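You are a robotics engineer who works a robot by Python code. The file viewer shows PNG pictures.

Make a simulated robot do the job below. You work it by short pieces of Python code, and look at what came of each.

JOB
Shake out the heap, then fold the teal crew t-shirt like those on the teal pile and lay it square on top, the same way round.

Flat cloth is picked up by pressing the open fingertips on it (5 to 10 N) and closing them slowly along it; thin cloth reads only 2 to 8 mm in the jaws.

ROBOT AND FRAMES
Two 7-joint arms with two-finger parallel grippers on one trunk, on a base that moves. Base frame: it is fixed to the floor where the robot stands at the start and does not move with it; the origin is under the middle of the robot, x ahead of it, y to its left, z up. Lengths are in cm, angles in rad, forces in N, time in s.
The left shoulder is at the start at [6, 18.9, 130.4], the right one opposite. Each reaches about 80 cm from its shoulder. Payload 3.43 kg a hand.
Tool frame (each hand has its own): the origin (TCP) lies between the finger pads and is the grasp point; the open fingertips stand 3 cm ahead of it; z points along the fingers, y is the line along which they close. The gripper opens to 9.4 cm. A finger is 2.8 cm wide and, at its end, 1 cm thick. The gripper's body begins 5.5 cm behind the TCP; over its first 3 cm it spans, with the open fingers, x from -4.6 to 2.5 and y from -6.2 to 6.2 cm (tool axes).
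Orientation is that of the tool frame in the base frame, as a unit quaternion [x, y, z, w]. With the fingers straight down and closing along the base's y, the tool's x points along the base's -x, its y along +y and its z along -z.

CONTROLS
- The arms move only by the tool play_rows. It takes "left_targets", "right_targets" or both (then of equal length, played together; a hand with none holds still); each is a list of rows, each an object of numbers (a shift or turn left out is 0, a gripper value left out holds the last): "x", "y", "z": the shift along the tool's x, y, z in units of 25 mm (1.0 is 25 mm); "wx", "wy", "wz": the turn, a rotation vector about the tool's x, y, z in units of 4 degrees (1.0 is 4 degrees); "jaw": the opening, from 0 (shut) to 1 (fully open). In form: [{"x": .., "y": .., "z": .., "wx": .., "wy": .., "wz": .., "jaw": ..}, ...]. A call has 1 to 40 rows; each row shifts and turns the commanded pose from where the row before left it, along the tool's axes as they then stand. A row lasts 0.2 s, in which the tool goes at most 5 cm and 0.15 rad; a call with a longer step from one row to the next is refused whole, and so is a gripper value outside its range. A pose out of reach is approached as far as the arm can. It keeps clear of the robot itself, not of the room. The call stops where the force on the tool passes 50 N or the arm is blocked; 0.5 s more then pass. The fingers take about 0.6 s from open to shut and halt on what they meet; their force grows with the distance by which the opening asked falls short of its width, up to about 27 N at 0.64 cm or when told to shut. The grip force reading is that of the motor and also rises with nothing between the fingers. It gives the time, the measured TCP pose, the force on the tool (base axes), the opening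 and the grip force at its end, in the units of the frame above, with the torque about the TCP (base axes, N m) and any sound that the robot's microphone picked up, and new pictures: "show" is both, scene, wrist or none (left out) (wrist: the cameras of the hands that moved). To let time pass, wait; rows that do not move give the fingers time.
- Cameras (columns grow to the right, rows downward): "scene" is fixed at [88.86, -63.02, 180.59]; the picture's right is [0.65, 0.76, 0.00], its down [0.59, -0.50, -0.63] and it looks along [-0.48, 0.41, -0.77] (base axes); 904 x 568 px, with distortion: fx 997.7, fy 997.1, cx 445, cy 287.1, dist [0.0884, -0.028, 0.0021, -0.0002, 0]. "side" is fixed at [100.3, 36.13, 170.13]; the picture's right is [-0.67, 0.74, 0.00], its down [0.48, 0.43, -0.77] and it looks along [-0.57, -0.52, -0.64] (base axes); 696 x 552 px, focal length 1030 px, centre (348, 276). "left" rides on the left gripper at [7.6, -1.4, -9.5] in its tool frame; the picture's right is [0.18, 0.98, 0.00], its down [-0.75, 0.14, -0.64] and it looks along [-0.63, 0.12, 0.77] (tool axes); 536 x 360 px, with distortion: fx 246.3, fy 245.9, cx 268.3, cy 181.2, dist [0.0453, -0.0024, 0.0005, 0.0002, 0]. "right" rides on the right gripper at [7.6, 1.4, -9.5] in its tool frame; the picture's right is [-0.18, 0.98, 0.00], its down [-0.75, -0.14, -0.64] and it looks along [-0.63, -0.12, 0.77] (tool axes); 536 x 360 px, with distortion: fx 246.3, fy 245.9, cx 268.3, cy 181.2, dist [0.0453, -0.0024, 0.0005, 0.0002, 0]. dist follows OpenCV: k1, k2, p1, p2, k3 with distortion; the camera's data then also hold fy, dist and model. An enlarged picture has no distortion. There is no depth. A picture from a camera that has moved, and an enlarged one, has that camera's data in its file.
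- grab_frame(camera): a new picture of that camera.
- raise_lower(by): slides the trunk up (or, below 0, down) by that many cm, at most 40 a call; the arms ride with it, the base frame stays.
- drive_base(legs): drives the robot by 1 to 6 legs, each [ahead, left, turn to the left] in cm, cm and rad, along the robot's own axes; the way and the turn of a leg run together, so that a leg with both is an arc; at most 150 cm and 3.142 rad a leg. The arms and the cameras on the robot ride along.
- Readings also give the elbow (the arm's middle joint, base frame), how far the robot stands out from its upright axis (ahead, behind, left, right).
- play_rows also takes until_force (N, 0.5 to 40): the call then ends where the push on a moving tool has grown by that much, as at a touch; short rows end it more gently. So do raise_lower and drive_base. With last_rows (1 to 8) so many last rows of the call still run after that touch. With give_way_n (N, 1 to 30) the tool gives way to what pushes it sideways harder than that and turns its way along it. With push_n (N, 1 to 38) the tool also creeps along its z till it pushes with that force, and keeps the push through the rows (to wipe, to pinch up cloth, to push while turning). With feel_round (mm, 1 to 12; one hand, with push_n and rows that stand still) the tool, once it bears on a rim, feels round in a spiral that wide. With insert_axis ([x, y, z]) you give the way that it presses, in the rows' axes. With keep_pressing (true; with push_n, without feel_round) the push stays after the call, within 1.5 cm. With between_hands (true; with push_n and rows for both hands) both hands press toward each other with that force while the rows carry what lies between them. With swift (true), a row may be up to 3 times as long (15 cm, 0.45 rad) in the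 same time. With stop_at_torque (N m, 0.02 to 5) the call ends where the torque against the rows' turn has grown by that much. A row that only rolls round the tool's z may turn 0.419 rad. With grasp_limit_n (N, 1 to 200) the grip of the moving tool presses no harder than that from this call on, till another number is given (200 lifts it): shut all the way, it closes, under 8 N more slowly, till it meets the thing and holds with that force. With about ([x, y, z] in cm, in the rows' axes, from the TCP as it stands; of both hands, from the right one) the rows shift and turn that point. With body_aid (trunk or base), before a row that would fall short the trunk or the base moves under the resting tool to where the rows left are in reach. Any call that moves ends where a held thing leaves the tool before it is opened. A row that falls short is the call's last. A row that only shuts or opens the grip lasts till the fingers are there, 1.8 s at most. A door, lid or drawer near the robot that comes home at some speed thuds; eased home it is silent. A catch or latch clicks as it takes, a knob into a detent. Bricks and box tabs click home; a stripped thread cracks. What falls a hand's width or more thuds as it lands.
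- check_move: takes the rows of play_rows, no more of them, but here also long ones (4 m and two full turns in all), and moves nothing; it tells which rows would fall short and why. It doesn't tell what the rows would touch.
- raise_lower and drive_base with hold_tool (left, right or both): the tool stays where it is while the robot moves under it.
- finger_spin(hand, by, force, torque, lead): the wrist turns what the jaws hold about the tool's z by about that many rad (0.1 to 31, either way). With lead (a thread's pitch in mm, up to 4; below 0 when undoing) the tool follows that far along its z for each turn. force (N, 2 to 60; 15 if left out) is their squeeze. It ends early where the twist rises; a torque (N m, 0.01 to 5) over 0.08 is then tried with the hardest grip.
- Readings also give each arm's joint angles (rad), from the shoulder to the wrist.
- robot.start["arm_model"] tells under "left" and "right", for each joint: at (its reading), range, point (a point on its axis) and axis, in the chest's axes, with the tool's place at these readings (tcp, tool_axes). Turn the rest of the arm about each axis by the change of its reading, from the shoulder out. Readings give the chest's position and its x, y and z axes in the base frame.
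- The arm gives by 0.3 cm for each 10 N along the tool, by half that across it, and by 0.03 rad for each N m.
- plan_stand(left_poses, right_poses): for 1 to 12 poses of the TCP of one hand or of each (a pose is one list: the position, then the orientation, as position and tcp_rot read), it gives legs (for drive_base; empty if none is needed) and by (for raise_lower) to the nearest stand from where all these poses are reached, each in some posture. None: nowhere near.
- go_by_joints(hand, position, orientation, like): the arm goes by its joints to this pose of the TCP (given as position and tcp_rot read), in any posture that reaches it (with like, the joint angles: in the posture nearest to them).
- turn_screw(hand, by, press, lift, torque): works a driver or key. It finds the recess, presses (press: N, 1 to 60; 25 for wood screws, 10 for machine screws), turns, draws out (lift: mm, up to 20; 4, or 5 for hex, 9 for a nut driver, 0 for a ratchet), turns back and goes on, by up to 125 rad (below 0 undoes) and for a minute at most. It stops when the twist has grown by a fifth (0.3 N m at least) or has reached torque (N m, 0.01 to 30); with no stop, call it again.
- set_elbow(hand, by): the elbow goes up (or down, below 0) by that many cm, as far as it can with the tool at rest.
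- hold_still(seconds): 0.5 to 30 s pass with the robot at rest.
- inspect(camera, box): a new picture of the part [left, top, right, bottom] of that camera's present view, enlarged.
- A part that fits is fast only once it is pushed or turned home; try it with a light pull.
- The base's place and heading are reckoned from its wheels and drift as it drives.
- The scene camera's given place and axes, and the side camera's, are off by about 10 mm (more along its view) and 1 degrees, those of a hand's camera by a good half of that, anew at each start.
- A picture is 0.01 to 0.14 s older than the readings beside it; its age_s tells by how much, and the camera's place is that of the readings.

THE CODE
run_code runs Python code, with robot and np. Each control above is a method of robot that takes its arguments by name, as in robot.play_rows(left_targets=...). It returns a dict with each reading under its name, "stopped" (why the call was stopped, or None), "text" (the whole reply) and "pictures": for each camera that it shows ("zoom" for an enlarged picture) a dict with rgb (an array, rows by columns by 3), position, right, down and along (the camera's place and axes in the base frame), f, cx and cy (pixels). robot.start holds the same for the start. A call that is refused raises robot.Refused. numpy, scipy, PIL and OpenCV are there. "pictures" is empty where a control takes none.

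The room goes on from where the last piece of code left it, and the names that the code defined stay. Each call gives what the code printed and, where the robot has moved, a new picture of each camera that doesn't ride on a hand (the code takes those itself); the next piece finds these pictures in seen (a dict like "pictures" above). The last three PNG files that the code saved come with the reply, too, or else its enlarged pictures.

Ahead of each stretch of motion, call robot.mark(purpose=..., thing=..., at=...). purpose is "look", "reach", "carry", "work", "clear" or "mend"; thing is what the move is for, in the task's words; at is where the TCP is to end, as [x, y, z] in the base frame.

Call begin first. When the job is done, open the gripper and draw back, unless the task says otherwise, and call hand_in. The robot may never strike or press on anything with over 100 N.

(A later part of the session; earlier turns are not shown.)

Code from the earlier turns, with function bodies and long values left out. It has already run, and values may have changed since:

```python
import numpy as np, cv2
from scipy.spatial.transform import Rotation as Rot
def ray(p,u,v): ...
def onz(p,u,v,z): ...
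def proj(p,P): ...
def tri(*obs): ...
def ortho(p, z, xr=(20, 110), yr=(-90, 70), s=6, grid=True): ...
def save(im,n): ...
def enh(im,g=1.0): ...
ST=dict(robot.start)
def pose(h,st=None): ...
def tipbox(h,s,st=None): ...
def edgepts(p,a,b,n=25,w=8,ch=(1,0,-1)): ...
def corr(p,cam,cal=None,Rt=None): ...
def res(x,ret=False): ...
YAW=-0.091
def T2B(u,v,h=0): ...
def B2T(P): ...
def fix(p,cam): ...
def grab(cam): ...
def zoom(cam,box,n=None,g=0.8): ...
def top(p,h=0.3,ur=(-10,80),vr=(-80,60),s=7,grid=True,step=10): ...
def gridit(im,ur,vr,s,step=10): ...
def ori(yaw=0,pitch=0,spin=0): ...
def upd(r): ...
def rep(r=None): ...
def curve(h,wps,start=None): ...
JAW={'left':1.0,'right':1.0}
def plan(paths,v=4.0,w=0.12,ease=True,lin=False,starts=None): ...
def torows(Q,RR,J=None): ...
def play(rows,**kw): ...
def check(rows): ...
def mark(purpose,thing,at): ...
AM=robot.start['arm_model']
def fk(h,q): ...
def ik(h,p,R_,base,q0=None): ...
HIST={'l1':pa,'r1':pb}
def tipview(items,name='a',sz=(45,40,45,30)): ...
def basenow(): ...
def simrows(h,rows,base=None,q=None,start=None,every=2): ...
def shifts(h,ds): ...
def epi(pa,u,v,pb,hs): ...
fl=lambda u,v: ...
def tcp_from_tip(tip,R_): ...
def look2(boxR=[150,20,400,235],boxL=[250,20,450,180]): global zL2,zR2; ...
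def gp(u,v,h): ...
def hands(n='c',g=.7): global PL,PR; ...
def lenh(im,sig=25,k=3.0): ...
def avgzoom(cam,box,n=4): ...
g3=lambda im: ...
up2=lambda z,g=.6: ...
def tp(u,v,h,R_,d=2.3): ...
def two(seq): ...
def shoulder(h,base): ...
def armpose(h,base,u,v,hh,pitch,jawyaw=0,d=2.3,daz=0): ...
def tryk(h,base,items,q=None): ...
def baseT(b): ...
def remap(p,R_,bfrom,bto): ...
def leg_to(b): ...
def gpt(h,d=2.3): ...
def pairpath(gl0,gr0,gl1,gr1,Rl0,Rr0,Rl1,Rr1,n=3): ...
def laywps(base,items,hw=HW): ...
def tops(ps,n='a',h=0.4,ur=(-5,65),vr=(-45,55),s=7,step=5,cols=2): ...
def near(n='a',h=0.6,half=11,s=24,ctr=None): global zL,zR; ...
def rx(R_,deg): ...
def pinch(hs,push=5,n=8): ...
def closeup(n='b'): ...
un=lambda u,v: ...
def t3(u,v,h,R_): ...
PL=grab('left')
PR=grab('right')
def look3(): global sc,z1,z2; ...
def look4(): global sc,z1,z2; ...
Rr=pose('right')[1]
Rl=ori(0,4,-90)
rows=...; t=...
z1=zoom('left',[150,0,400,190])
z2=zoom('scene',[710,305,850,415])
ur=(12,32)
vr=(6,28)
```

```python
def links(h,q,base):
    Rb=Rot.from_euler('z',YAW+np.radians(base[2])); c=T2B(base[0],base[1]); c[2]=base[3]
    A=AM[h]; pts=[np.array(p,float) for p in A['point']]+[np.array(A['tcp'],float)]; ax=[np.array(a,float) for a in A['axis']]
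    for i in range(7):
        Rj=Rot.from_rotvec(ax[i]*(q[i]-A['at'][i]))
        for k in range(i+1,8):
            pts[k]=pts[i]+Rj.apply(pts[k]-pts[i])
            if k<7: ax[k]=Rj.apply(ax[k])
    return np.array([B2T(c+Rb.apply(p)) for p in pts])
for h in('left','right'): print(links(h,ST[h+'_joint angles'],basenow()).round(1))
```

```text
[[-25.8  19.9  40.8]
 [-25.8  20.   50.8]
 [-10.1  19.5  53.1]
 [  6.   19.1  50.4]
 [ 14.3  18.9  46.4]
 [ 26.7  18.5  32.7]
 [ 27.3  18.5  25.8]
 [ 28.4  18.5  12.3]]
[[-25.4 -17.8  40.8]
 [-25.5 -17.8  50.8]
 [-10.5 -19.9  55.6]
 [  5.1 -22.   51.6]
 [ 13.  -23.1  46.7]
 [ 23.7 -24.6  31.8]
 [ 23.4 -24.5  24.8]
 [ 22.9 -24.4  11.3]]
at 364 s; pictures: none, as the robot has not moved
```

```python
def dense(P,n=6):
    return np.vstack([P[i]+(P[i+1]-P[i])*t for i in range(1,len(P)-1) for t in np.linspace(0,1,n)])
def clear(ql,qr,base):
    a=dense(links('left',ql,base)); b=dense(links('right',qr,base))
    return float(np.linalg.norm(a[:,None]-b[None],axis=2).min())
def tiltv(t,spin=0): # fingers lean by t degrees toward +v, closing along v
    return ori(90,t,-90+spin)
print(tiltv(10).apply([0,0,1]).round(2),tiltv(10).apply([0,1,0]).round(2),tiltv(10).apply([1,0,0]).round(2))
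UL,UR=14.7,39.0
for ub,th in ((-12,45),(-14,45),(-12,60),(-16,35)):
    print('base',ub,th)
    for x,hh,t in ((12,.7,6),(16,.7,6),(20,.7,6),(26,16,6),(30,16,6),(20,1,-10),(26,1,-10),(30,1,-10),(34,1,-10),(34,1,0)):
        b=(ub,0,th,130.8); o=[]
        qs={}
        for h,u in(('left',UL),('right',UR)):
            q0=[0,1.3,.3,1.1,0,.45,0.0 if h=='left' else 0.0]
            p,R_=t3(u,x,hh,tiltv(t)); q,e=ik(h,p,R_,b,q0); qs[h]=q; o.append('%s e%.1f'%(q.round(2).tolist(),e))
        print(x,hh,t,o,'clr %.0f'%clear(qs['left'],qs['right'],b))
```

```text
[ 0.02  0.17 -0.98] [0.09 0.98 0.17] [-1.    0.09 -0.  ]
base -12 45
12 0.7 6 ['[-1.01, 1.1, 0.78, 1.07, -0.44, 0.24, 0.65] e0.0', '[0.28, 1.17, 0.65, 1.11, 0.51, 0.19, 0.01] e0.0'] clr 18
16 0.7 6 ['[-0.9, 1.07, 0.84, 1.05, -0.49, 0.22, 0.59] e0.0', '[0.19, 1.28, 0.46, 1.15, 0.42, 0.22, 0.19] e0.0'] clr 19
20 0.7 6 ['[-0.79, 1.06, 0.84, 1.06, -0.53, 0.21, 0.52] e0.0', '[0.11, 1.36, 0.34, 1.11, 0.31, 0.28, 0.38] e0.0'] clr 19
26 16 6 ['[-0.62, 0.68, 0.59, 1.62, -0.4, 0.26, 0.23] e0.0', '[0.01, 1.01, 0.28, 1.3, 0.16, 0.49, 0.63] e0.0'] clr 20
30 16 6 ['[-0.51, 0.72, 0.54, 1.61, -0.39, 0.27, 0.1] e0.0', '[-0.04, 1.1, 0.22, 1.16, 0.13, 0.59, 0.72] e0.0'] clr 21
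20 1 -10 ['[-0.61, 1.05, 0.87, 1.01, 0.63, 0.3, -0.79] e0.0', '[0.0, 1.49, 0.24, 0.89, -0.2, 0.65, 0.95] e0.0'] clr 20
26 1 -10 ['[-0.45, 1.11, 0.77, 1.02, 0.51, 0.34, -0.83] e0.0', '[-0.08, 1.75, 0.02, 0.61, -0.14, 0.9, 0.96] e0.0'] clr 20
30 1 -10 ['[-0.35, 1.18, 0.64, 1.05, 0.45, 0.37, -0.86] e0.0', '[-0.12, 1.92, -0.21, 0.6, -0.13, 0.93, 0.99] e1.4'] clr 21
34 1 -10 ['[-0.27, 1.26, 0.52, 1.06, 0.38, 0.42, -0.87] e0.0', '[-0.17, 1.95, -0.21, 0.5, -0.12, 0.93, 1.02] e3.3'] clr 21
34 1 0 ['[-0.36, 1.26, 0.43, 1.24, -0.0, 0.21, -0.43] e0.0', '[-0.12, 2.0, -0.21, 0.39, 0.0, 0.93, 0.91] e0.9'] clr 20
base -14 45
12 0.7 6 ['[-0.99, 1.18, 0.64, 1.09, -0.39, 0.27, 0.58] e0.0', '[0.3, 1.25, 0.5, 1.13, 0.43, 0.22, 0.06] e0.0'] clr 18
16 0.7 6 ['[-0.89, 1.15, 0.69, 1.08, -0.42, 0.25, 0.52] e0.0', '[0.22, 1.33, 0.38, 1.12, 0.34, 0.27, 0.24] e0.0'] clr 19
20 0.7 6 ['[-0.79, 1.14, 0.71, 1.07, -0.45, 0.24, 0.44] e0.0', '[0.14, 1.41, 0.3, 1.04, 0.26, 0.34, 0.4] e0.0'] clr 19
26 16 6 ['[-0.63, 0.75, 0.5, 1.59, -0.35, 0.31, 0.18] e0.0', '[0.04, 1.05, 0.25, 1.23, 0.15, 0.54, 0.62] e0.0'] clr 20
30 16 6 ['[-0.53, 0.78, 0.46, 1.57, -0.33, 0.32, 0.06] e0.0', '[-0.02, 1.15, 0.18, 1.09, 0.12, 0.64, 0.7] e0.0'] clr 20
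20 1 -10 ['[-0.62, 1.12, 0.77, 1.0, 0.55, 0.33, -0.7] e0.0', '[0.03, 1.56, 0.18, 0.82, -0.19, 0.71, 0.91] e0.0'] clr 20
26 1 -10 ['[-0.47, 1.19, 0.63, 1.04, 0.47, 0.37, -0.77] e0.0', '[-0.05, 1.9, -0.21, 0.64, -0.14, 0.93, 0.93] e0.4'] clr 20
30 1 -10 ['[-0.38, 1.26, 0.53, 1.04, 0.41, 0.41, -0.79] e0.0', '[-0.1, 1.93, -0.21, 0.55, -0.13, 0.93, 0.96] e2.1'] clr 20
34 1 -10 ['[-0.29, 1.33, 0.43, 1.02, 0.34, 0.47, -0.81] e0.0', '[-0.14, 1.96, -0.21, 0.46, -0.12, 0.93, 0.99] e4.0'] clr 21
34 1 0 ['[-0.38, 1.3, 0.39, 1.17, -0.0, 0.28, -0.41] e0.0', '[-0.1, 2.01, -0.21, 0.35, 0.0, 0.93, 0.88] e1.8'] clr 20
base -12 60
12 0.7 6 ['[-1.17, 1.25, 0.53, 1.1, -0.35, 0.3, 0.46] e0.0', '[0.64, 0.98, 1.0, 0.98, 0.6, 0.17, -0.18] e0.0'] clr 15
16 0.7 6 ['[-1.07, 1.24, 0.54, 1.1, -0.38, 0.29, 0.39] e0.0', '[0.54, 1.07, 0.83, 1.04, 0.57, 0.17, -0.05] e0.0'] clr 18
20 0.7 6 ['[-0.97, 1.24, 0.54, 1.1, -0.39, 0.28, 0.3] e0.0', '[0.45, 1.19, 0.61, 1.13, 0.51, 0.18, 0.1] e0.0'] clr 20
26 16 6 ['[-0.83, 0.83, 0.41, 1.51, -0.28, 0.37, 0.04] e0.0', '[0.33, 0.88, 0.35, 1.5, 0.23, 0.35, 0.5] e0.0'] clr 20
30 16 6 ['[-0.74, 0.87, 0.38, 1.48, -0.26, 0.39, -0.07] e0.0', '[0.26, 0.95, 0.31, 1.39, 0.18, 0.43, 0.62] e0.0'] clr 21
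20 1 -10 ['[-0.82, 1.25, 0.56, 1.03, 0.46, 0.39, -0.67] e0.0', '[0.32, 1.32, 0.43, 1.05, -0.29, 0.47, 0.99] e0.0'] clr 22
26 1 -10 ['[-0.68, 1.32, 0.44, 1.02, 0.38, 0.45, -0.72] e0.0', '[0.22, 1.48, 0.26, 0.91, -0.2, 0.63, 0.99] e0.0'] clr 22
30 1 -10 ['[-0.6, 1.38, 0.36, 0.98, 0.32, 0.51, -0.74] e0.0', '[0.17, 1.62, 0.12, 0.75, -0.16, 0.78, 1.0] e0.0'] clr 22
34 1 -10 ['[-0.52, 1.46, 0.28, 0.92, 0.27, 0.59, -0.76] e0.0', '[0.12, 1.9, -0.21, 0.66, -0.13, 0.93, 1.01] e0.5'] clr 22
34 1 0 ['[-0.6, 1.39, 0.3, 1.04, -0.0, 0.4, -0.45] e0.0', '[0.17, 1.61, 0.13, 0.78, 0.0, 0.63, 0.88] e0.0'] clr 22
base -16 35
12 0.7 6 ['[-0.86, 1.14, 0.7, 1.08, -0.4, 0.26, 0.64] e0.0', '[0.11, 1.42, 0.29, 1.02, 0.26, 0.37, 0.26] e0.0'] clr 17
16 0.7 6 ['[-0.76, 1.1, 0.78, 1.06, -0.44, 0.24, 0.58] e0.0', '[0.04, 1.5, 0.22, 0.92, 0.21, 0.45, 0.39] e0.0'] clr 17
20 0.7 6 ['[-0.65, 1.09, 0.79, 1.07, -0.49, 0.22, 0.52] e0.0', '[-0.03, 1.6, 0.14, 0.8, 0.16, 0.55, 0.51] e0.0'] clr 17
26 16 6 ['[-0.49, 0.7, 0.56, 1.61, -0.38, 0.28, 0.24] e0.0', '[-0.12, 1.24, 0.13, 0.97, 0.12, 0.73, 0.65] e0.0'] clr 19
30 16 6 ['[-0.38, 0.73, 0.52, 1.6, -0.37, 0.28, 0.13] e0.0', '[-0.18, 1.4, 0.03, 0.77, 0.1, 0.88, 0.73] e0.0'] clr 19
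20 1 -10 ['[-0.47, 1.07, 0.84, 1.0, 0.61, 0.3, -0.73] e0.0', '[-0.13, 1.91, -0.21, 0.61, -0.16, 0.93, 0.84] e0.6'] clr 18
26 1 -10 ['[-0.32, 1.13, 0.75, 1.02, 0.52, 0.34, -0.79] e0.0', '[-0.21, 1.95, -0.21, 0.49, -0.14, 0.93, 0.89] e3.1'] clr 19
30 1 -10 ['[-0.22, 1.19, 0.64, 1.05, 0.46, 0.37, -0.83] e0.0', '[-0.25, 1.98, -0.21, 0.41, -0.13, 0.93, 0.93] e5.0'] clr 20
34 1 -10 ['[-0.13, 1.26, 0.52, 1.05, 0.39, 0.42, -0.84] e0.0', '[-0.29, 1.99, -0.21, 0.34, -0.12, 0.93, 0.96] e7.0'] clr 20
34 1 0 ['[-0.22, 1.27, 0.43, 1.23, -0.0, 0.22, -0.39] e0.0', '[-0.25, 2.0, -0.21, 0.34, 0.0, 0.85, 0.86] e4.9'] clr 19
at 364 s; pictures: none, as the robot has not moved
```

```python
B1=(-11.5,-38.5,62,130.8)
lg=leg_to(B1); print(lg)
mark('reach','hem corners of the teal t-shirt',T2B(39,-26,7))
r=upd(robot.drive_base(legs=[lg])); rep(r); print(basenow())
Rt=tiltv(6)
pl,Rl=pose('left');pr,Rr=pose('right')
paths={'left':[t3(10,-4,9,tiltv(2,-10))+(0.55,),t3(14.5,-21,8,tiltv(5))+(0.68,),t3(14.7,-26.3,5,Rt)+(0.7,)],
       'right':[t3(38,-13,8.5,tiltv(2,-10))+(0.5,),t3(39,-23,7.5,tiltv(5))+(0.66,),t3(39,-26.8,5,Rt)+(0.7,)]}
rows=plan(paths,v=4.5); print(len(rows['left'])); t=check(rows); print(t)
```

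```text
[-3.038364361986972, -46.44374068680356, 1.0741041362364843]
stopped: None | sound: ['cut short: leg 1']
left T [ 0.8 21.8 12. ] z [ 0.04  0.06 -1.  ] y [0.53 0.84 0.07] F [0.0, -0.3, -0.1] w 4.29 g 0.1 q [-0.035, 1.422, 0.099, 0.885, -0.007, 0.656, -1.545]
right T [36.8 -2.3 11. ] z [-0.03 -0.04 -1.  ] y [ 0.53  0.85 -0.05] F [-0.4, -0.2, -0.2] w 3.12 g 0.0 q [0.145, 1.265, 0.342, 0.904, 0.002, 0.675, 1.433]
t 367.0 base [23.14, -41.97, 1.023] chest [23.3, -41.68, 130.83]
(np.float64(-10.358759733018513), np.float64(-39.390168174940264), np.float64(63.827498377573704), 130.83)
13
every row is in reach
at 367 s; pictures: scene, side
```

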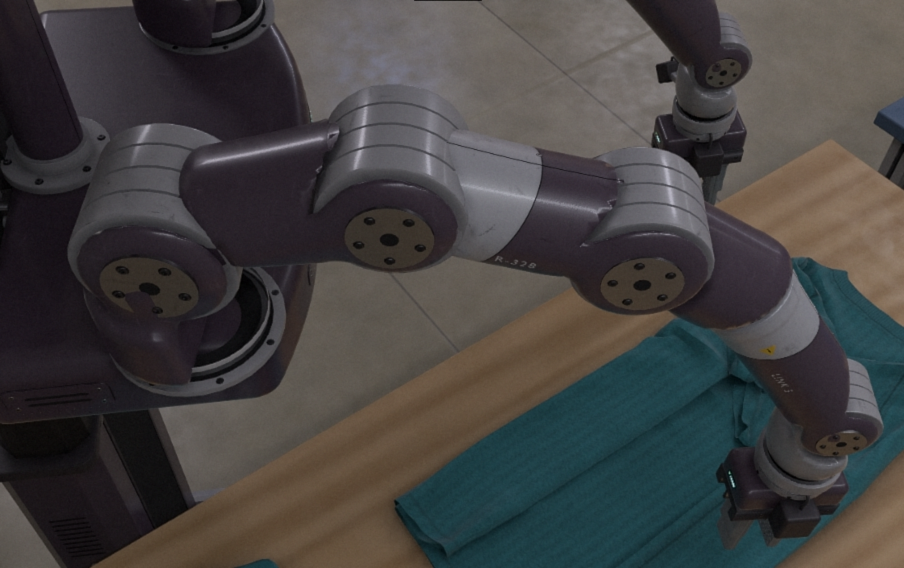

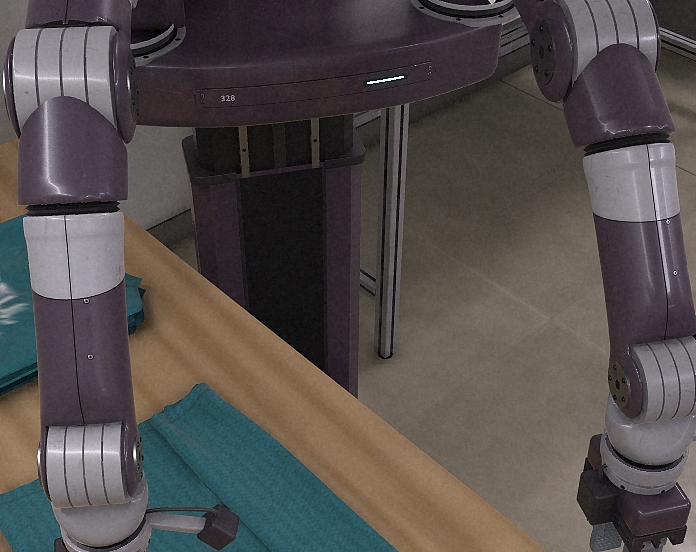

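```python
print(r['text'])
scc=grab('scene'); sdc=grab('side')
_=tipview([('scene','right',1),('scene','right',-1)],'a')
```

```text
time: 367.0
left_position: [40.02, 18.26, 92.08]
left_tcp_rot: [0.278, 0.96, 0.036, 0.01]
left_force: [0.0, -0.3, -0.1]
left_wrist_torque: [0.05, 0.02, 0.0]
left_gripper_width: 4.29
left_grasp_force: 0.1
left_joint angles: [-0.035, 1.422, 0.099, 0.885, -0.007, 0.656, -1.545]
left_elbow: [27.71, -0.61, 130.53]
right_position: [73.64, -9.06, 91.12]
right_tcp_rot: [0.276, 0.961, -0.022, -0.01]
right_force: [-0.4, -0.2, -0.2]
right_wrist_torque: [0.03, -0.04, 0.0]
right_gripper_width: 3.12
right_grasp_force: 0.0
right_joint angles: [0.145, 1.265, 0.342, 0.904, 0.002, 0.675, 1.433]
right_elbow: [62.11, -23.11, 131.6]
trunk travel left (down, up): [-88.1, 10.9]
robot x, y, heading: [23.14, -41.97, 1.023]
stands out: [64.0, 26.0, 28.0, 31.0]
chest position: [23.3, -41.68, 130.83]
chest axes: [[0.5225, 0.8526, -0.0033], [-0.8526, 0.5225, -0.0004], [0.0014, 0.003, 1.0]]
cut short: leg 1
scene right 1 [[460.0, 435.0], [382.0, 226.0], [459.0, 217.0], [538.0, 426.0]] 8180
scene right -1 [[534.0, 429.0], [461.0, 218.0], [383.0, 227.0], [455.0, 438.0]] 8190
at 367 s; pictures: a.png
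```

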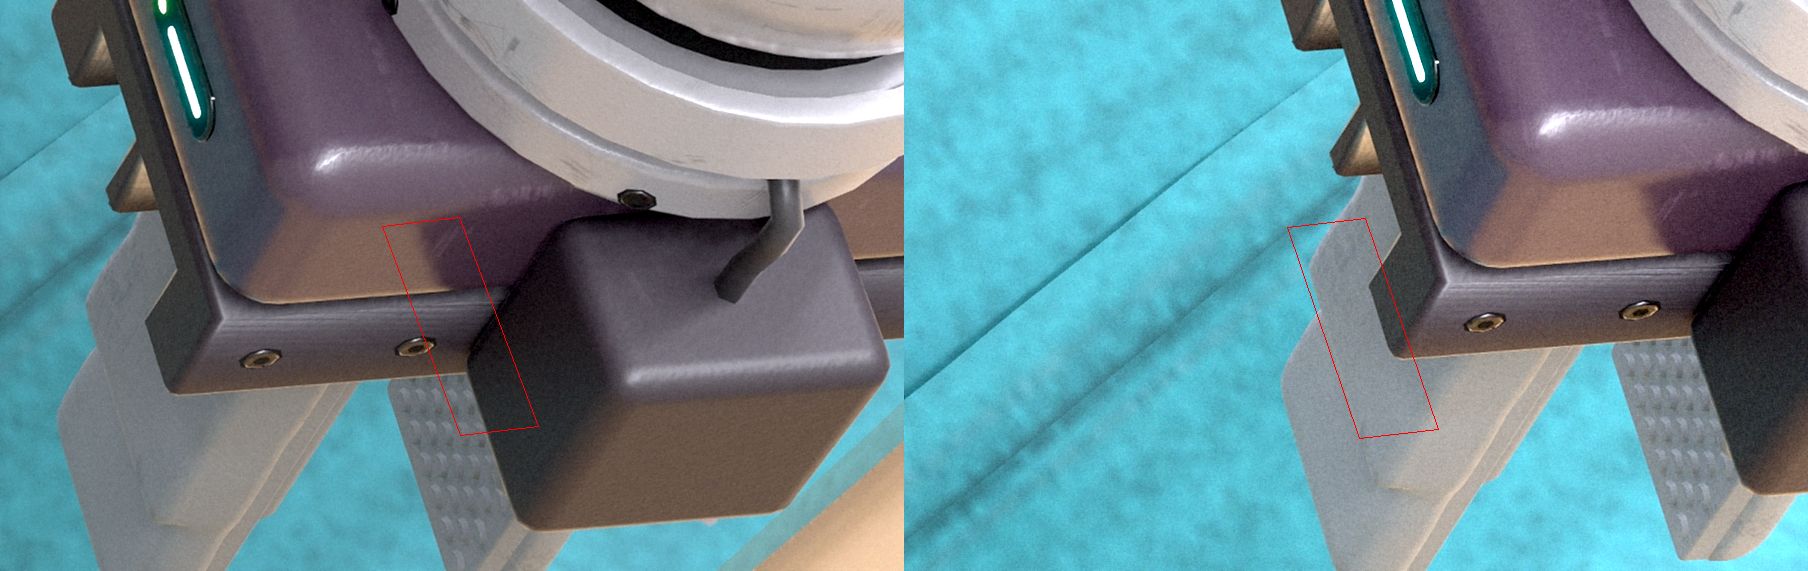

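```python
Rt=tiltv(6)
paths={'left':[t3(8,-4,9,tiltv(2,-10))+(0.55,),t3(12.1,-20,8,tiltv(5))+(0.68,),t3(12.3,-25.2,5,Rt)+(0.7,)],
       'right':[t3(36.7,-13,8.5,tiltv(2,-10))+(0.5,),t3(36.5,-22,7.5,tiltv(5))+(0.66,),t3(36.5,-25.8,5,Rt)+(0.7,)]}
rows=plan(paths,v=4.5); print(len(rows['left'])); t=check(rows); print(t)
for h in('left','right'): q,_=simrows(h,rows[h],every=3)
p2={h:w+[t3(B2T(w[-1][0])[0],B2T(w[-1][0])[1],0.6,Rt)+(0.7,)] for h,w in paths.items()}
r2=plan(p2,v=4.5); print(check(r2))
for h in('left','right'): q,_=simrows(h,r2[h],every=30)
```

```text
13
every row is in reach
0 [ 1. 20. 12.] [-0.06  1.38  0.13  0.94 -0.01  0.61 -1.5 ] 0.0
3 [ 5.  8. 12.] [-0.26  1.13  0.32  1.3  -0.07  0.35 -1.1 ] 0.0
6 [ 8. -4. 12.] [-0.55  0.99  0.46  1.47 -0.14  0.21 -0.6 ] 0.0
9 [ 12. -17.  11.] [-0.92  0.88  0.69  1.37 -0.37  0.21  0.13] 0.0
12 [ 12. -26.   8.] [-1.17  0.95  0.78  1.2  -0.45  0.24  0.49] 0.0
0 [37. -3. 11.] [0.15 1.25 0.36 0.92 0.   0.66 1.41] 0.0
3 [37. -7. 11.] [0.22 1.08 0.49 1.12 0.02 0.46 1.2 ] 0.0
6 [ 37. -13.  11.] [0.31 0.93 0.63 1.29 0.1  0.27 0.88] 0.0
9 [ 37. -20.  11.] [0.47 0.72 0.99 1.24 0.39 0.16 0.29] 0.0
12 [ 36. -26.   8.] [ 0.64  0.61  1.37  0.97  0.58  0.17 -0.1 ] 0.0
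every row is in reach
0 [ 1. 20. 12.] [-0.06  1.38  0.13  0.94 -0.01  0.61 -1.5 ] 0.0
13 [ 12. -26.   4.] [-1.17  1.11  0.76  1.07 -0.47  0.23  0.52] 0.0
0 [37. -3. 11.] [0.15 1.25 0.36 0.92 0.   0.66 1.41] 0.0
13 [ 36. -26.   4.] [ 0.65  0.8   1.38  0.79  0.62  0.16 -0.14] 0.0
at 367 s; pictures: scene, side
```

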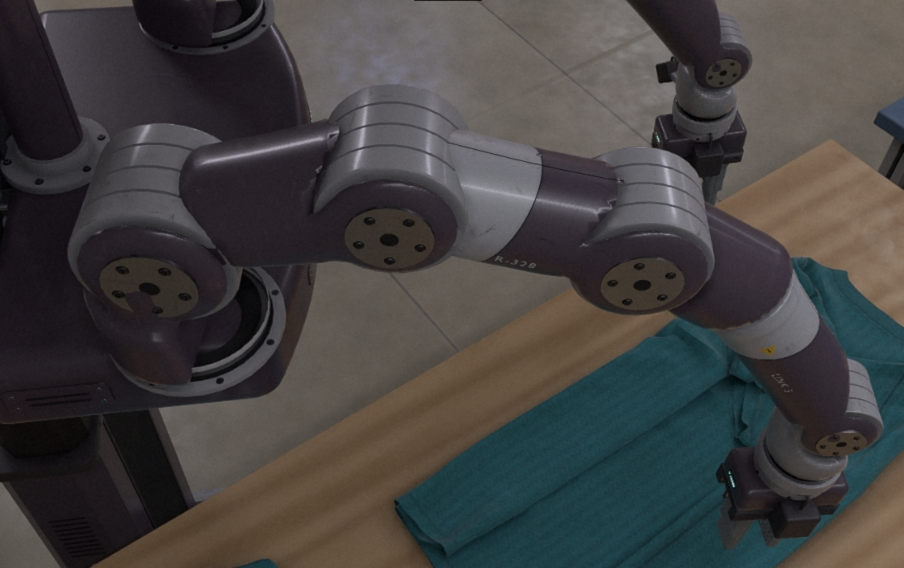

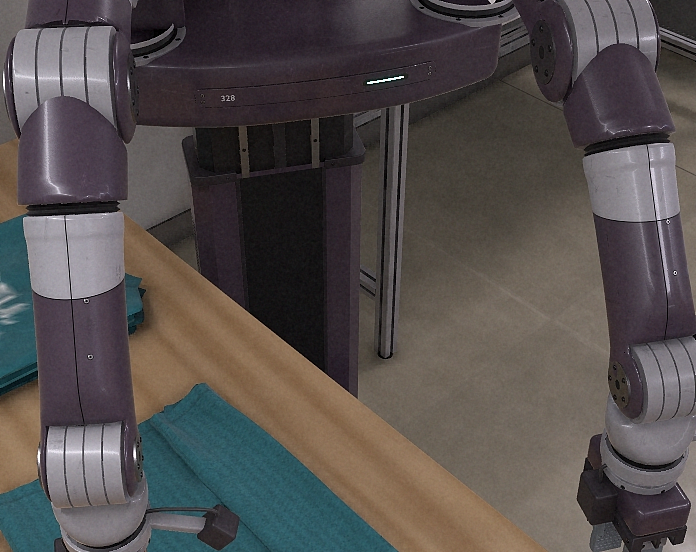

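```python
hands('c'); HIST['strip']=(PL,PR)
tops([PL,PR],'b',h=0.8,ur=(0,50),vr=(-35,45),s=9)
r=play(rows); rep(r)
near('a',h=0.8)
```

```text
stopped: None | sound: []
left T [ 12.4 -25.5   7.9] z [ 0.01  0.1  -0.99] y [0.09 0.99 0.1 ] F [0.1, -0.1, 0.2] w 6.59 g 0.1 q [-1.155, 0.953, 0.773, 1.208, -0.459, 0.237, 0.496]
right T [ 36.6 -26.2   7.9] z [ 0.01  0.1  -0.99] y [0.09 0.99 0.1 ] F [-0.1, -0.2, 0.0] w 6.51 g 0.1 q [0.627, 0.627, 1.326, 1.012, 0.628, 0.155, -0.138]
t 370.7 base [23.13, -41.97, 1.023] chest [23.37, -42.08, 130.84]
at 371 s; pictures: scene, side, c.png, b.png, a.png
```

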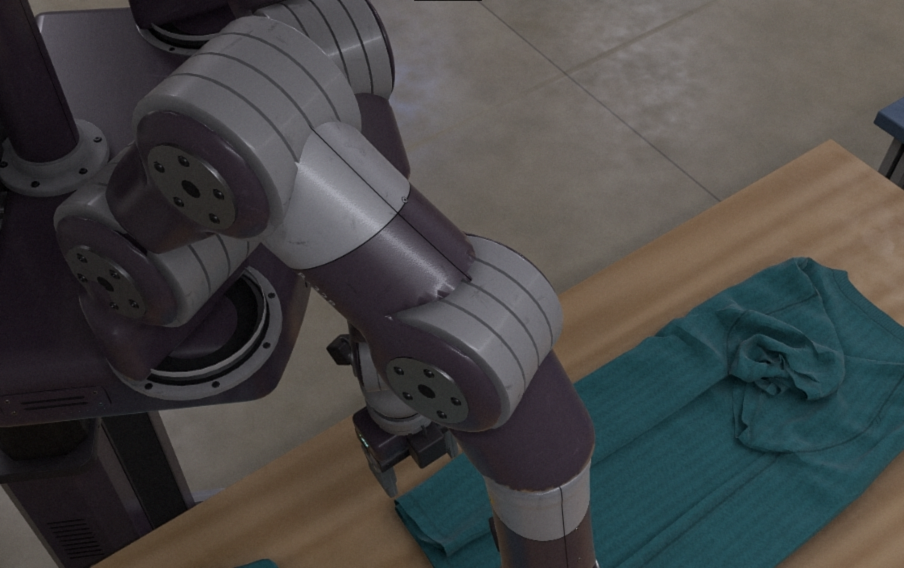

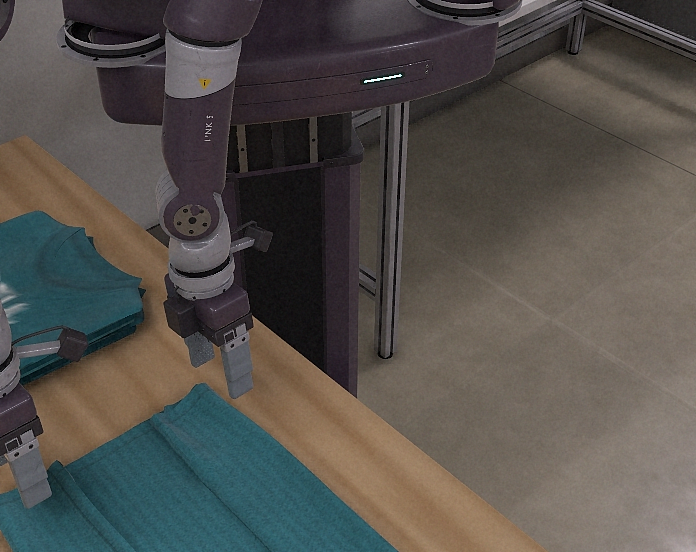

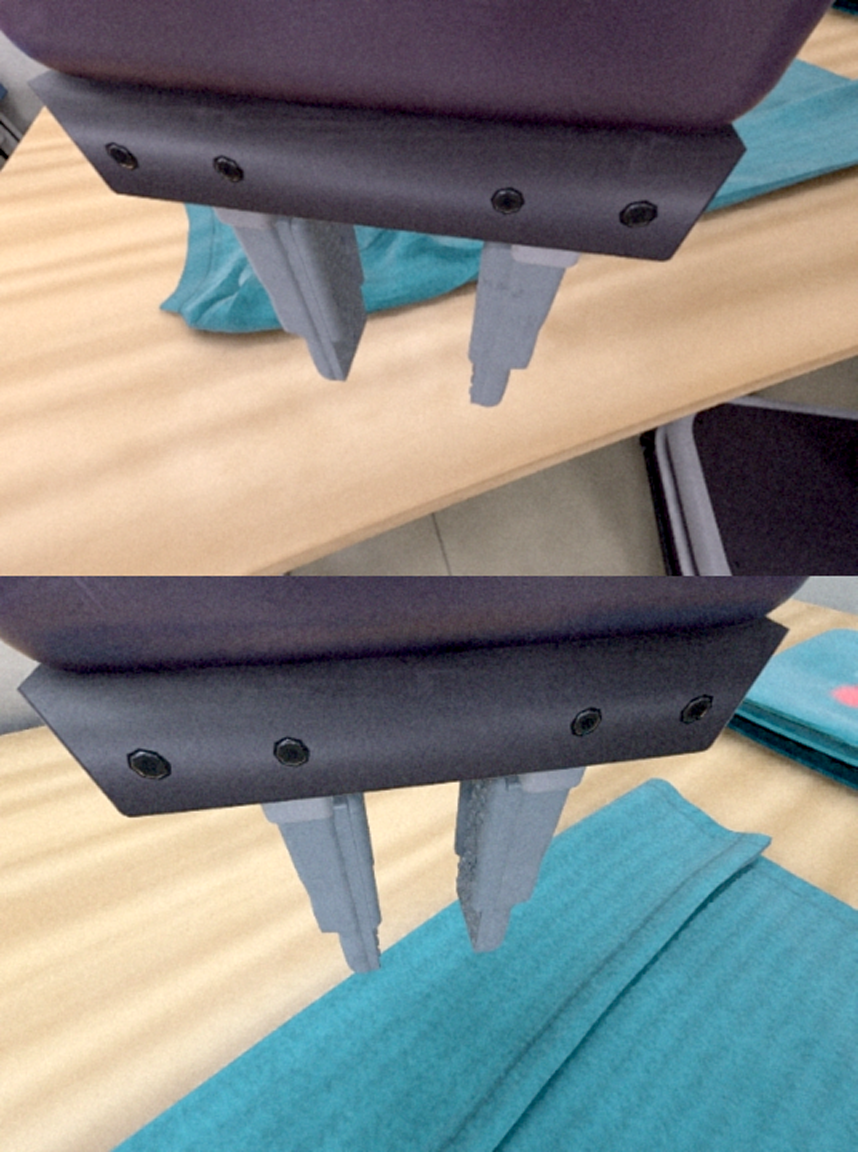

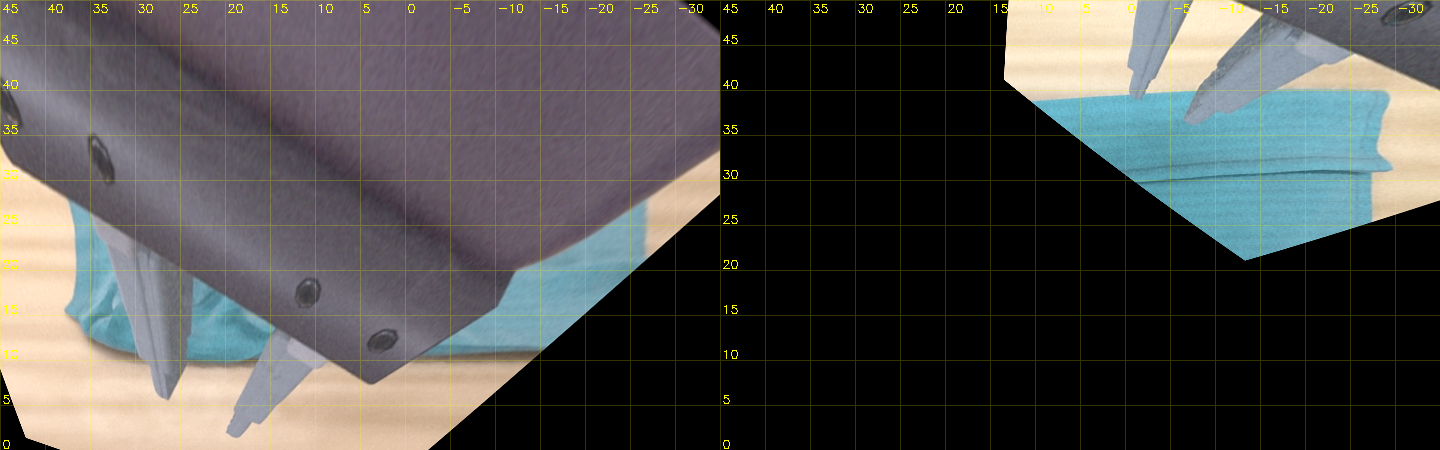

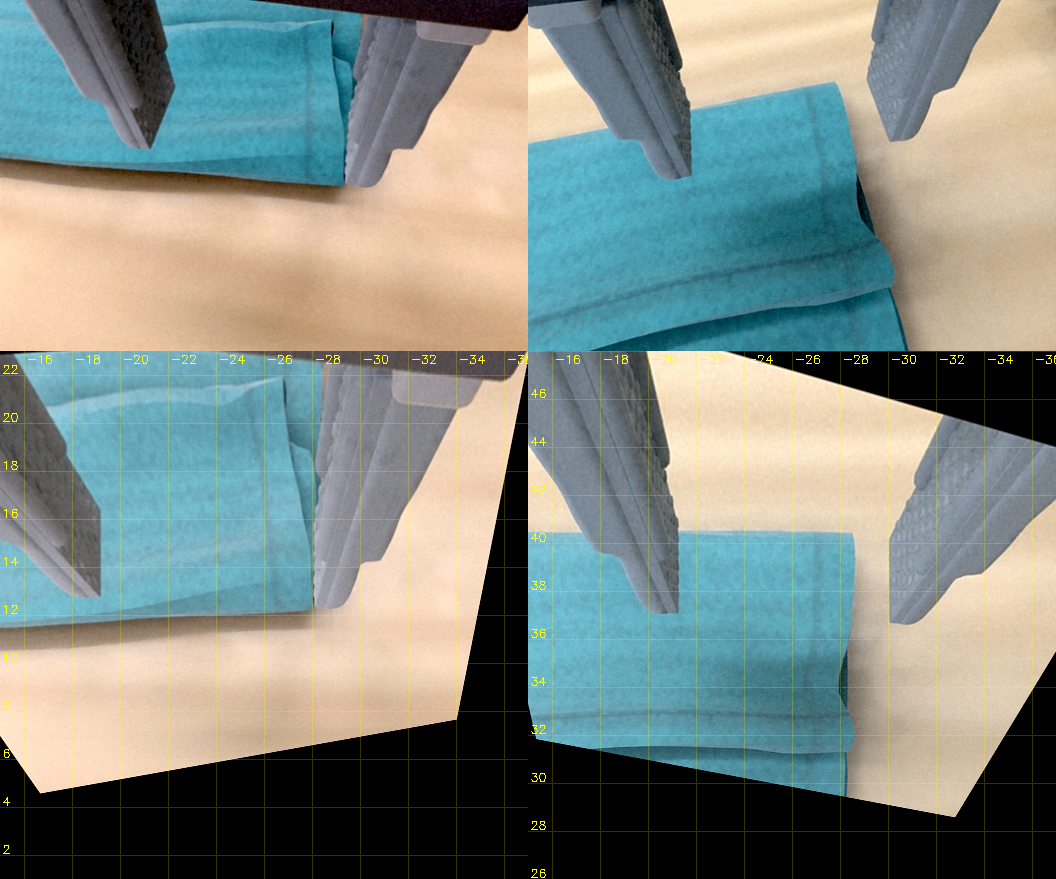

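```python
Rt=tiltv(6)
rows=plan({'left':[t3(14.0,-26.4,3.0,Rt)+(0.57,),t3(14.0,-26.4,0.75,Rt)+(0.57,)],'right':[t3(38.2,-26.8,3.0,Rt)+(0.57,),t3(38.2,-26.8,0.75,Rt)+(0.57,)]},v=1.8)
t=check(rows); print(t)
def pinch2(spec,push=5,n=9):
    "spec: hand -> (du,dv) total shift of the TCP while the jaws shut"
    rows={}
    for h,(du,dv) in spec.items():
        sh=shifts(h,[(du/n,dv/n,0)]*n)
        for s_,j in zip(sh,np.linspace(JAW[h],0,n+1)[1:]): s_['jaw']=float(j)
        rows[h]=[{}]+sh+[{'jaw':0.0}]
    return play(rows,push_n=push)
if 'every row' in t:
    r=play(rows); rep(r)
    if not r['stopped']:
        r=pinch2({'left':(0,1.8),'right':(0,1.8)}); rep(r)
near('a',h=0.8)
```

```text
every row is in reach
stopped: None | sound: []
left T [ 14.  -26.7   3.8] z [ 0.01  0.11 -0.99] y [0.09 0.99 0.11] F [0.1, 0.1, 0.4] w 5.38 g 0.1 q [-1.185, 1.36, 0.209, 1.426, -0.606, 0.188, 0.67]
right T [ 38.2 -27.2   3.7] z [ 0.01  0.11 -0.99] y [0.09 0.99 0.11] F [0.0, 0.0, 0.3] w 5.3 g 0.1 q [0.679, 0.833, 1.281, 0.846, 0.639, 0.169, -0.201]
t 372.8 base [23.13, -41.97, 1.023] chest [23.33, -42.06, 130.75]
stopped: None | sound: []
left T [ 14.  -24.9   3.3] z [ 0.01  0.11 -0.99] y [0.09 0.99 0.11] F [0.3, -0.9, 2.5] w 0.7 g 8.4 q [-1.14, 1.363, 0.234, 1.401, -0.66, 0.178, 0.677]
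right T [ 38.2 -25.3   3.4] z [ 0.01  0.11 -0.99] y [0.09 0.99 0.11] F [-0.6, -1.6, 3.9] w 0.7 g 12.7 q [0.628, 0.888, 1.196, 0.873, 0.621, 0.168, -0.129]
t 375.4 base [23.13, -41.97, 1.023] chest [23.35, -42.13, 130.72]
at 375 s; pictures: scene, side, a.png
```

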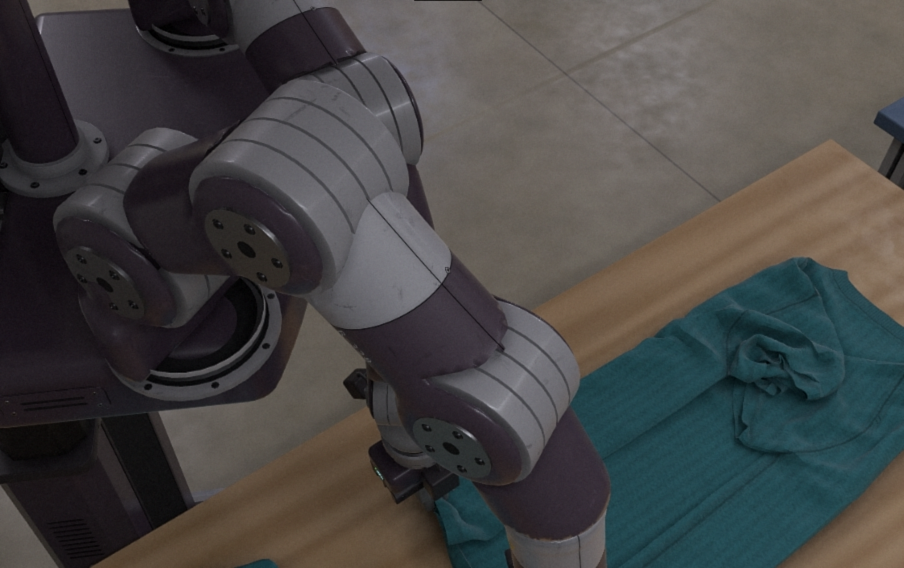

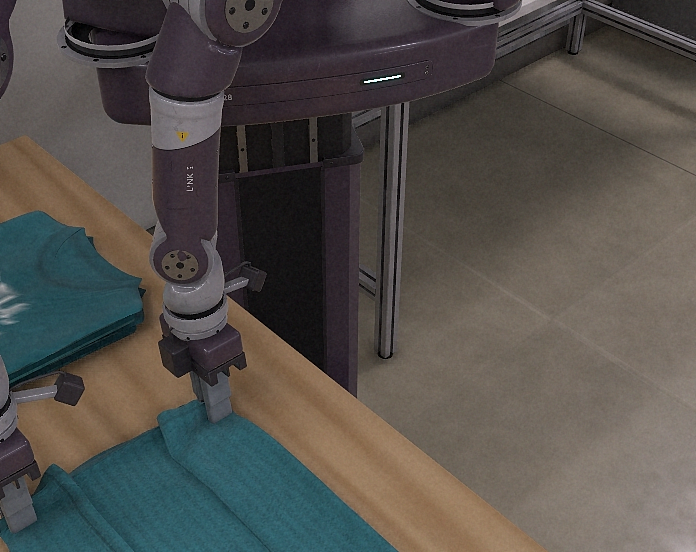

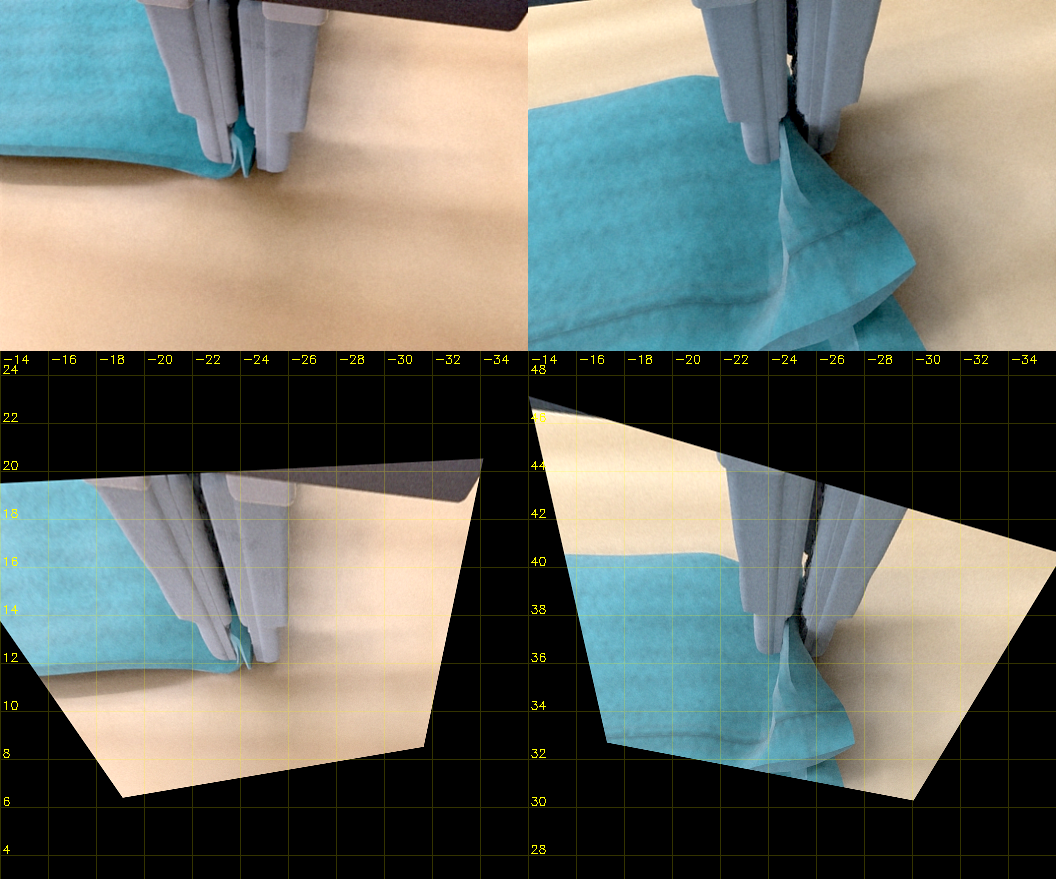

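```python
rows=plan({'left':[t3(14.0,-23.6,2.6,Rt),t3(13.8,-20.8,8,Rt),t3(13.6,-16,15,tiltv(4))],'right':[t3(38.2,-24.0,2.6,Rt),t3(38.0,-21.2,8,Rt),t3(37.8,-16.2,15,tiltv(4))]},v=2.8)
t=check(rows); print(t)
if 'every row' in t:
    mark('work','hem of the teal t-shirt, folding in half',T2B(35.6,28,6)); r=play(rows); rep(r)
hands('c')
```

```text
every row is in reach
stopped: None | sound: []
left T [ 13.5 -16.1  17.8] z [ 0.01  0.07 -1.  ] y [0.09 0.99 0.07] F [0.3, 0.0, -0.3] w 0.66 g 7.1 q [-0.894, 0.998, 0.077, 1.817, -0.291, 0.243, 0.066]
right T [ 37.6 -16.2  17.8] z [ 0.01  0.07 -1.  ] y [0.09 0.99 0.07] F [-0.3, -0.3, -0.4] w 0.7 g 12.0 q [0.386, 0.658, 0.712, 1.454, 0.173, 0.271, 0.562]
t 378.0 base [23.13, -41.97, 1.023] chest [23.37, -41.98, 130.73]
at 378 s; pictures: scene, side, c.png
```

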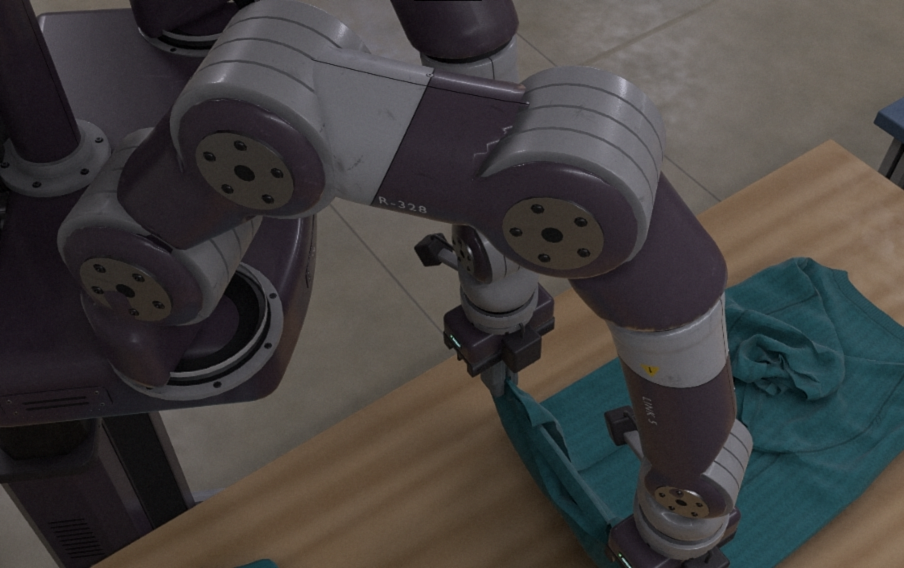

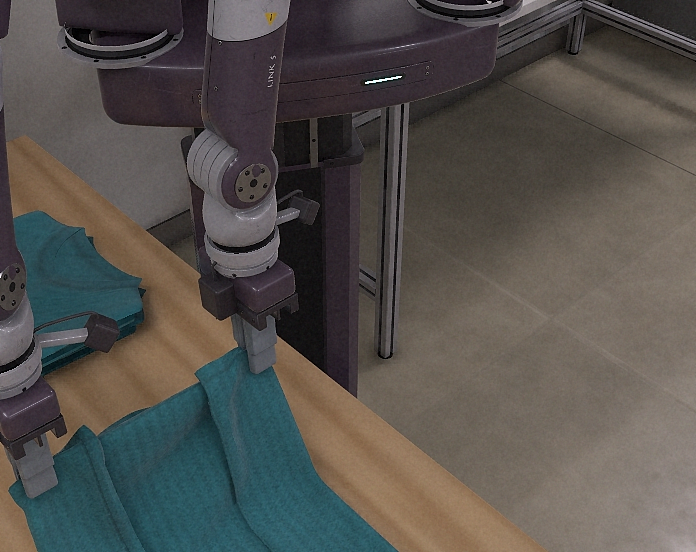

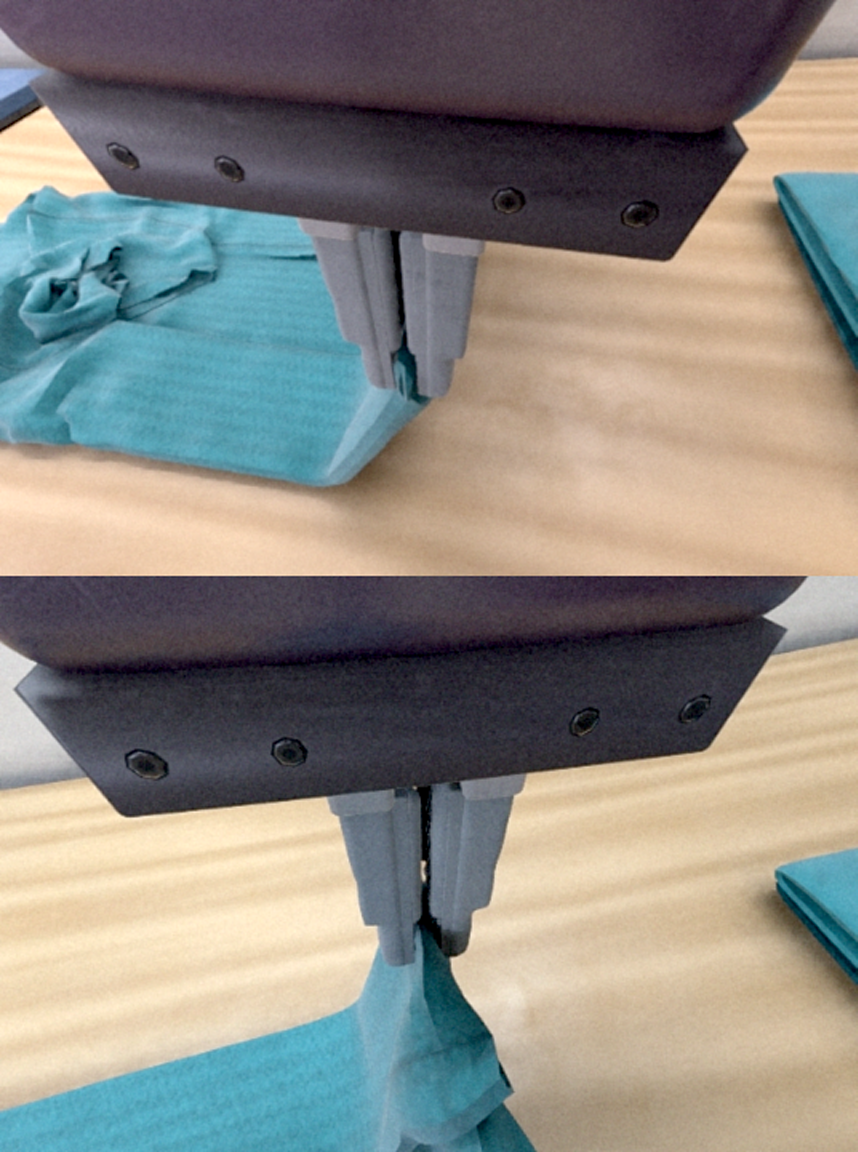

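```python
b=basenow()
r=upd(robot.drive_base(legs=[leg_to((b[0]-1.6,b[1]+30,b[2]))])); rep(r); print(basenow())
if not r['stopped']:
    b=basenow()
    r=upd(robot.drive_base(legs=[leg_to((b[0]-0.6,b[1]+10,b[2]))],hold_tool='both')); rep(r); print(basenow())
hands('c'); sc=grab('scene')
tops([PL,PR],'b',h=1.0,ur=(0,50),vr=(-10,50),s=12)
ur=(0,47);vr=(-15,45)
save(gridit(enh(top(sc,.8,ur,vr,16,False),.7),ur,vr,16,5),'a')
```

```text
stopped: None | sound: []
left T [12.3 15.4 17.7] z [ 0.01  0.07 -1.  ] y [0.09 0.99 0.07] F [0.2, 0.0, -0.1] w 0.66 g 6.9 q [-0.892, 1.002, 0.075, 1.815, -0.286, 0.244, 0.059]
right T [36.5 15.2 17.8] z [ 0.01  0.07 -1.  ] y [0.09 0.99 0.07] F [-0.5, -0.2, -0.3] w 0.7 g 12.2 q [0.386, 0.66, 0.71, 1.452, 0.173, 0.271, 0.562]
t 380.9 base [24.81, -10.6, 1.02] chest [25.02, -10.4, 130.74]
(np.float64(-11.488429489345794), np.float64(-8.083289597834574), np.float64(63.65561103903446), 130.74)
stopped: None | sound: []
left T [12.2 15.5 17.8] z [ 0.01  0.07 -1.  ] y [0.09 0.99 0.07] F [0.3, 0.1, -0.1] w 0.66 g 7.5 q [-1.155, 0.976, 0.115, 1.813, -0.281, 0.248, 0.316]
right T [36.3 15.3 17.8] z [ 0.01  0.07 -1.  ] y [0.09 0.99 0.07] F [-0.1, -0.3, -0.4] w 0.7 g 12.1 q [0.63, 0.475, 0.918, 1.552, 0.339, 0.169, 0.15]
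t 383.9 base [25.13, -0.08, 1.022] chest [25.44, -0.27, 130.75]
(np.float64(-11.99072554726013), np.float64(2.0429633453919447), np.float64(63.77020259806063), 130.75)
at 384 s; pictures: scene, side, c.png, b.png, a.png
```

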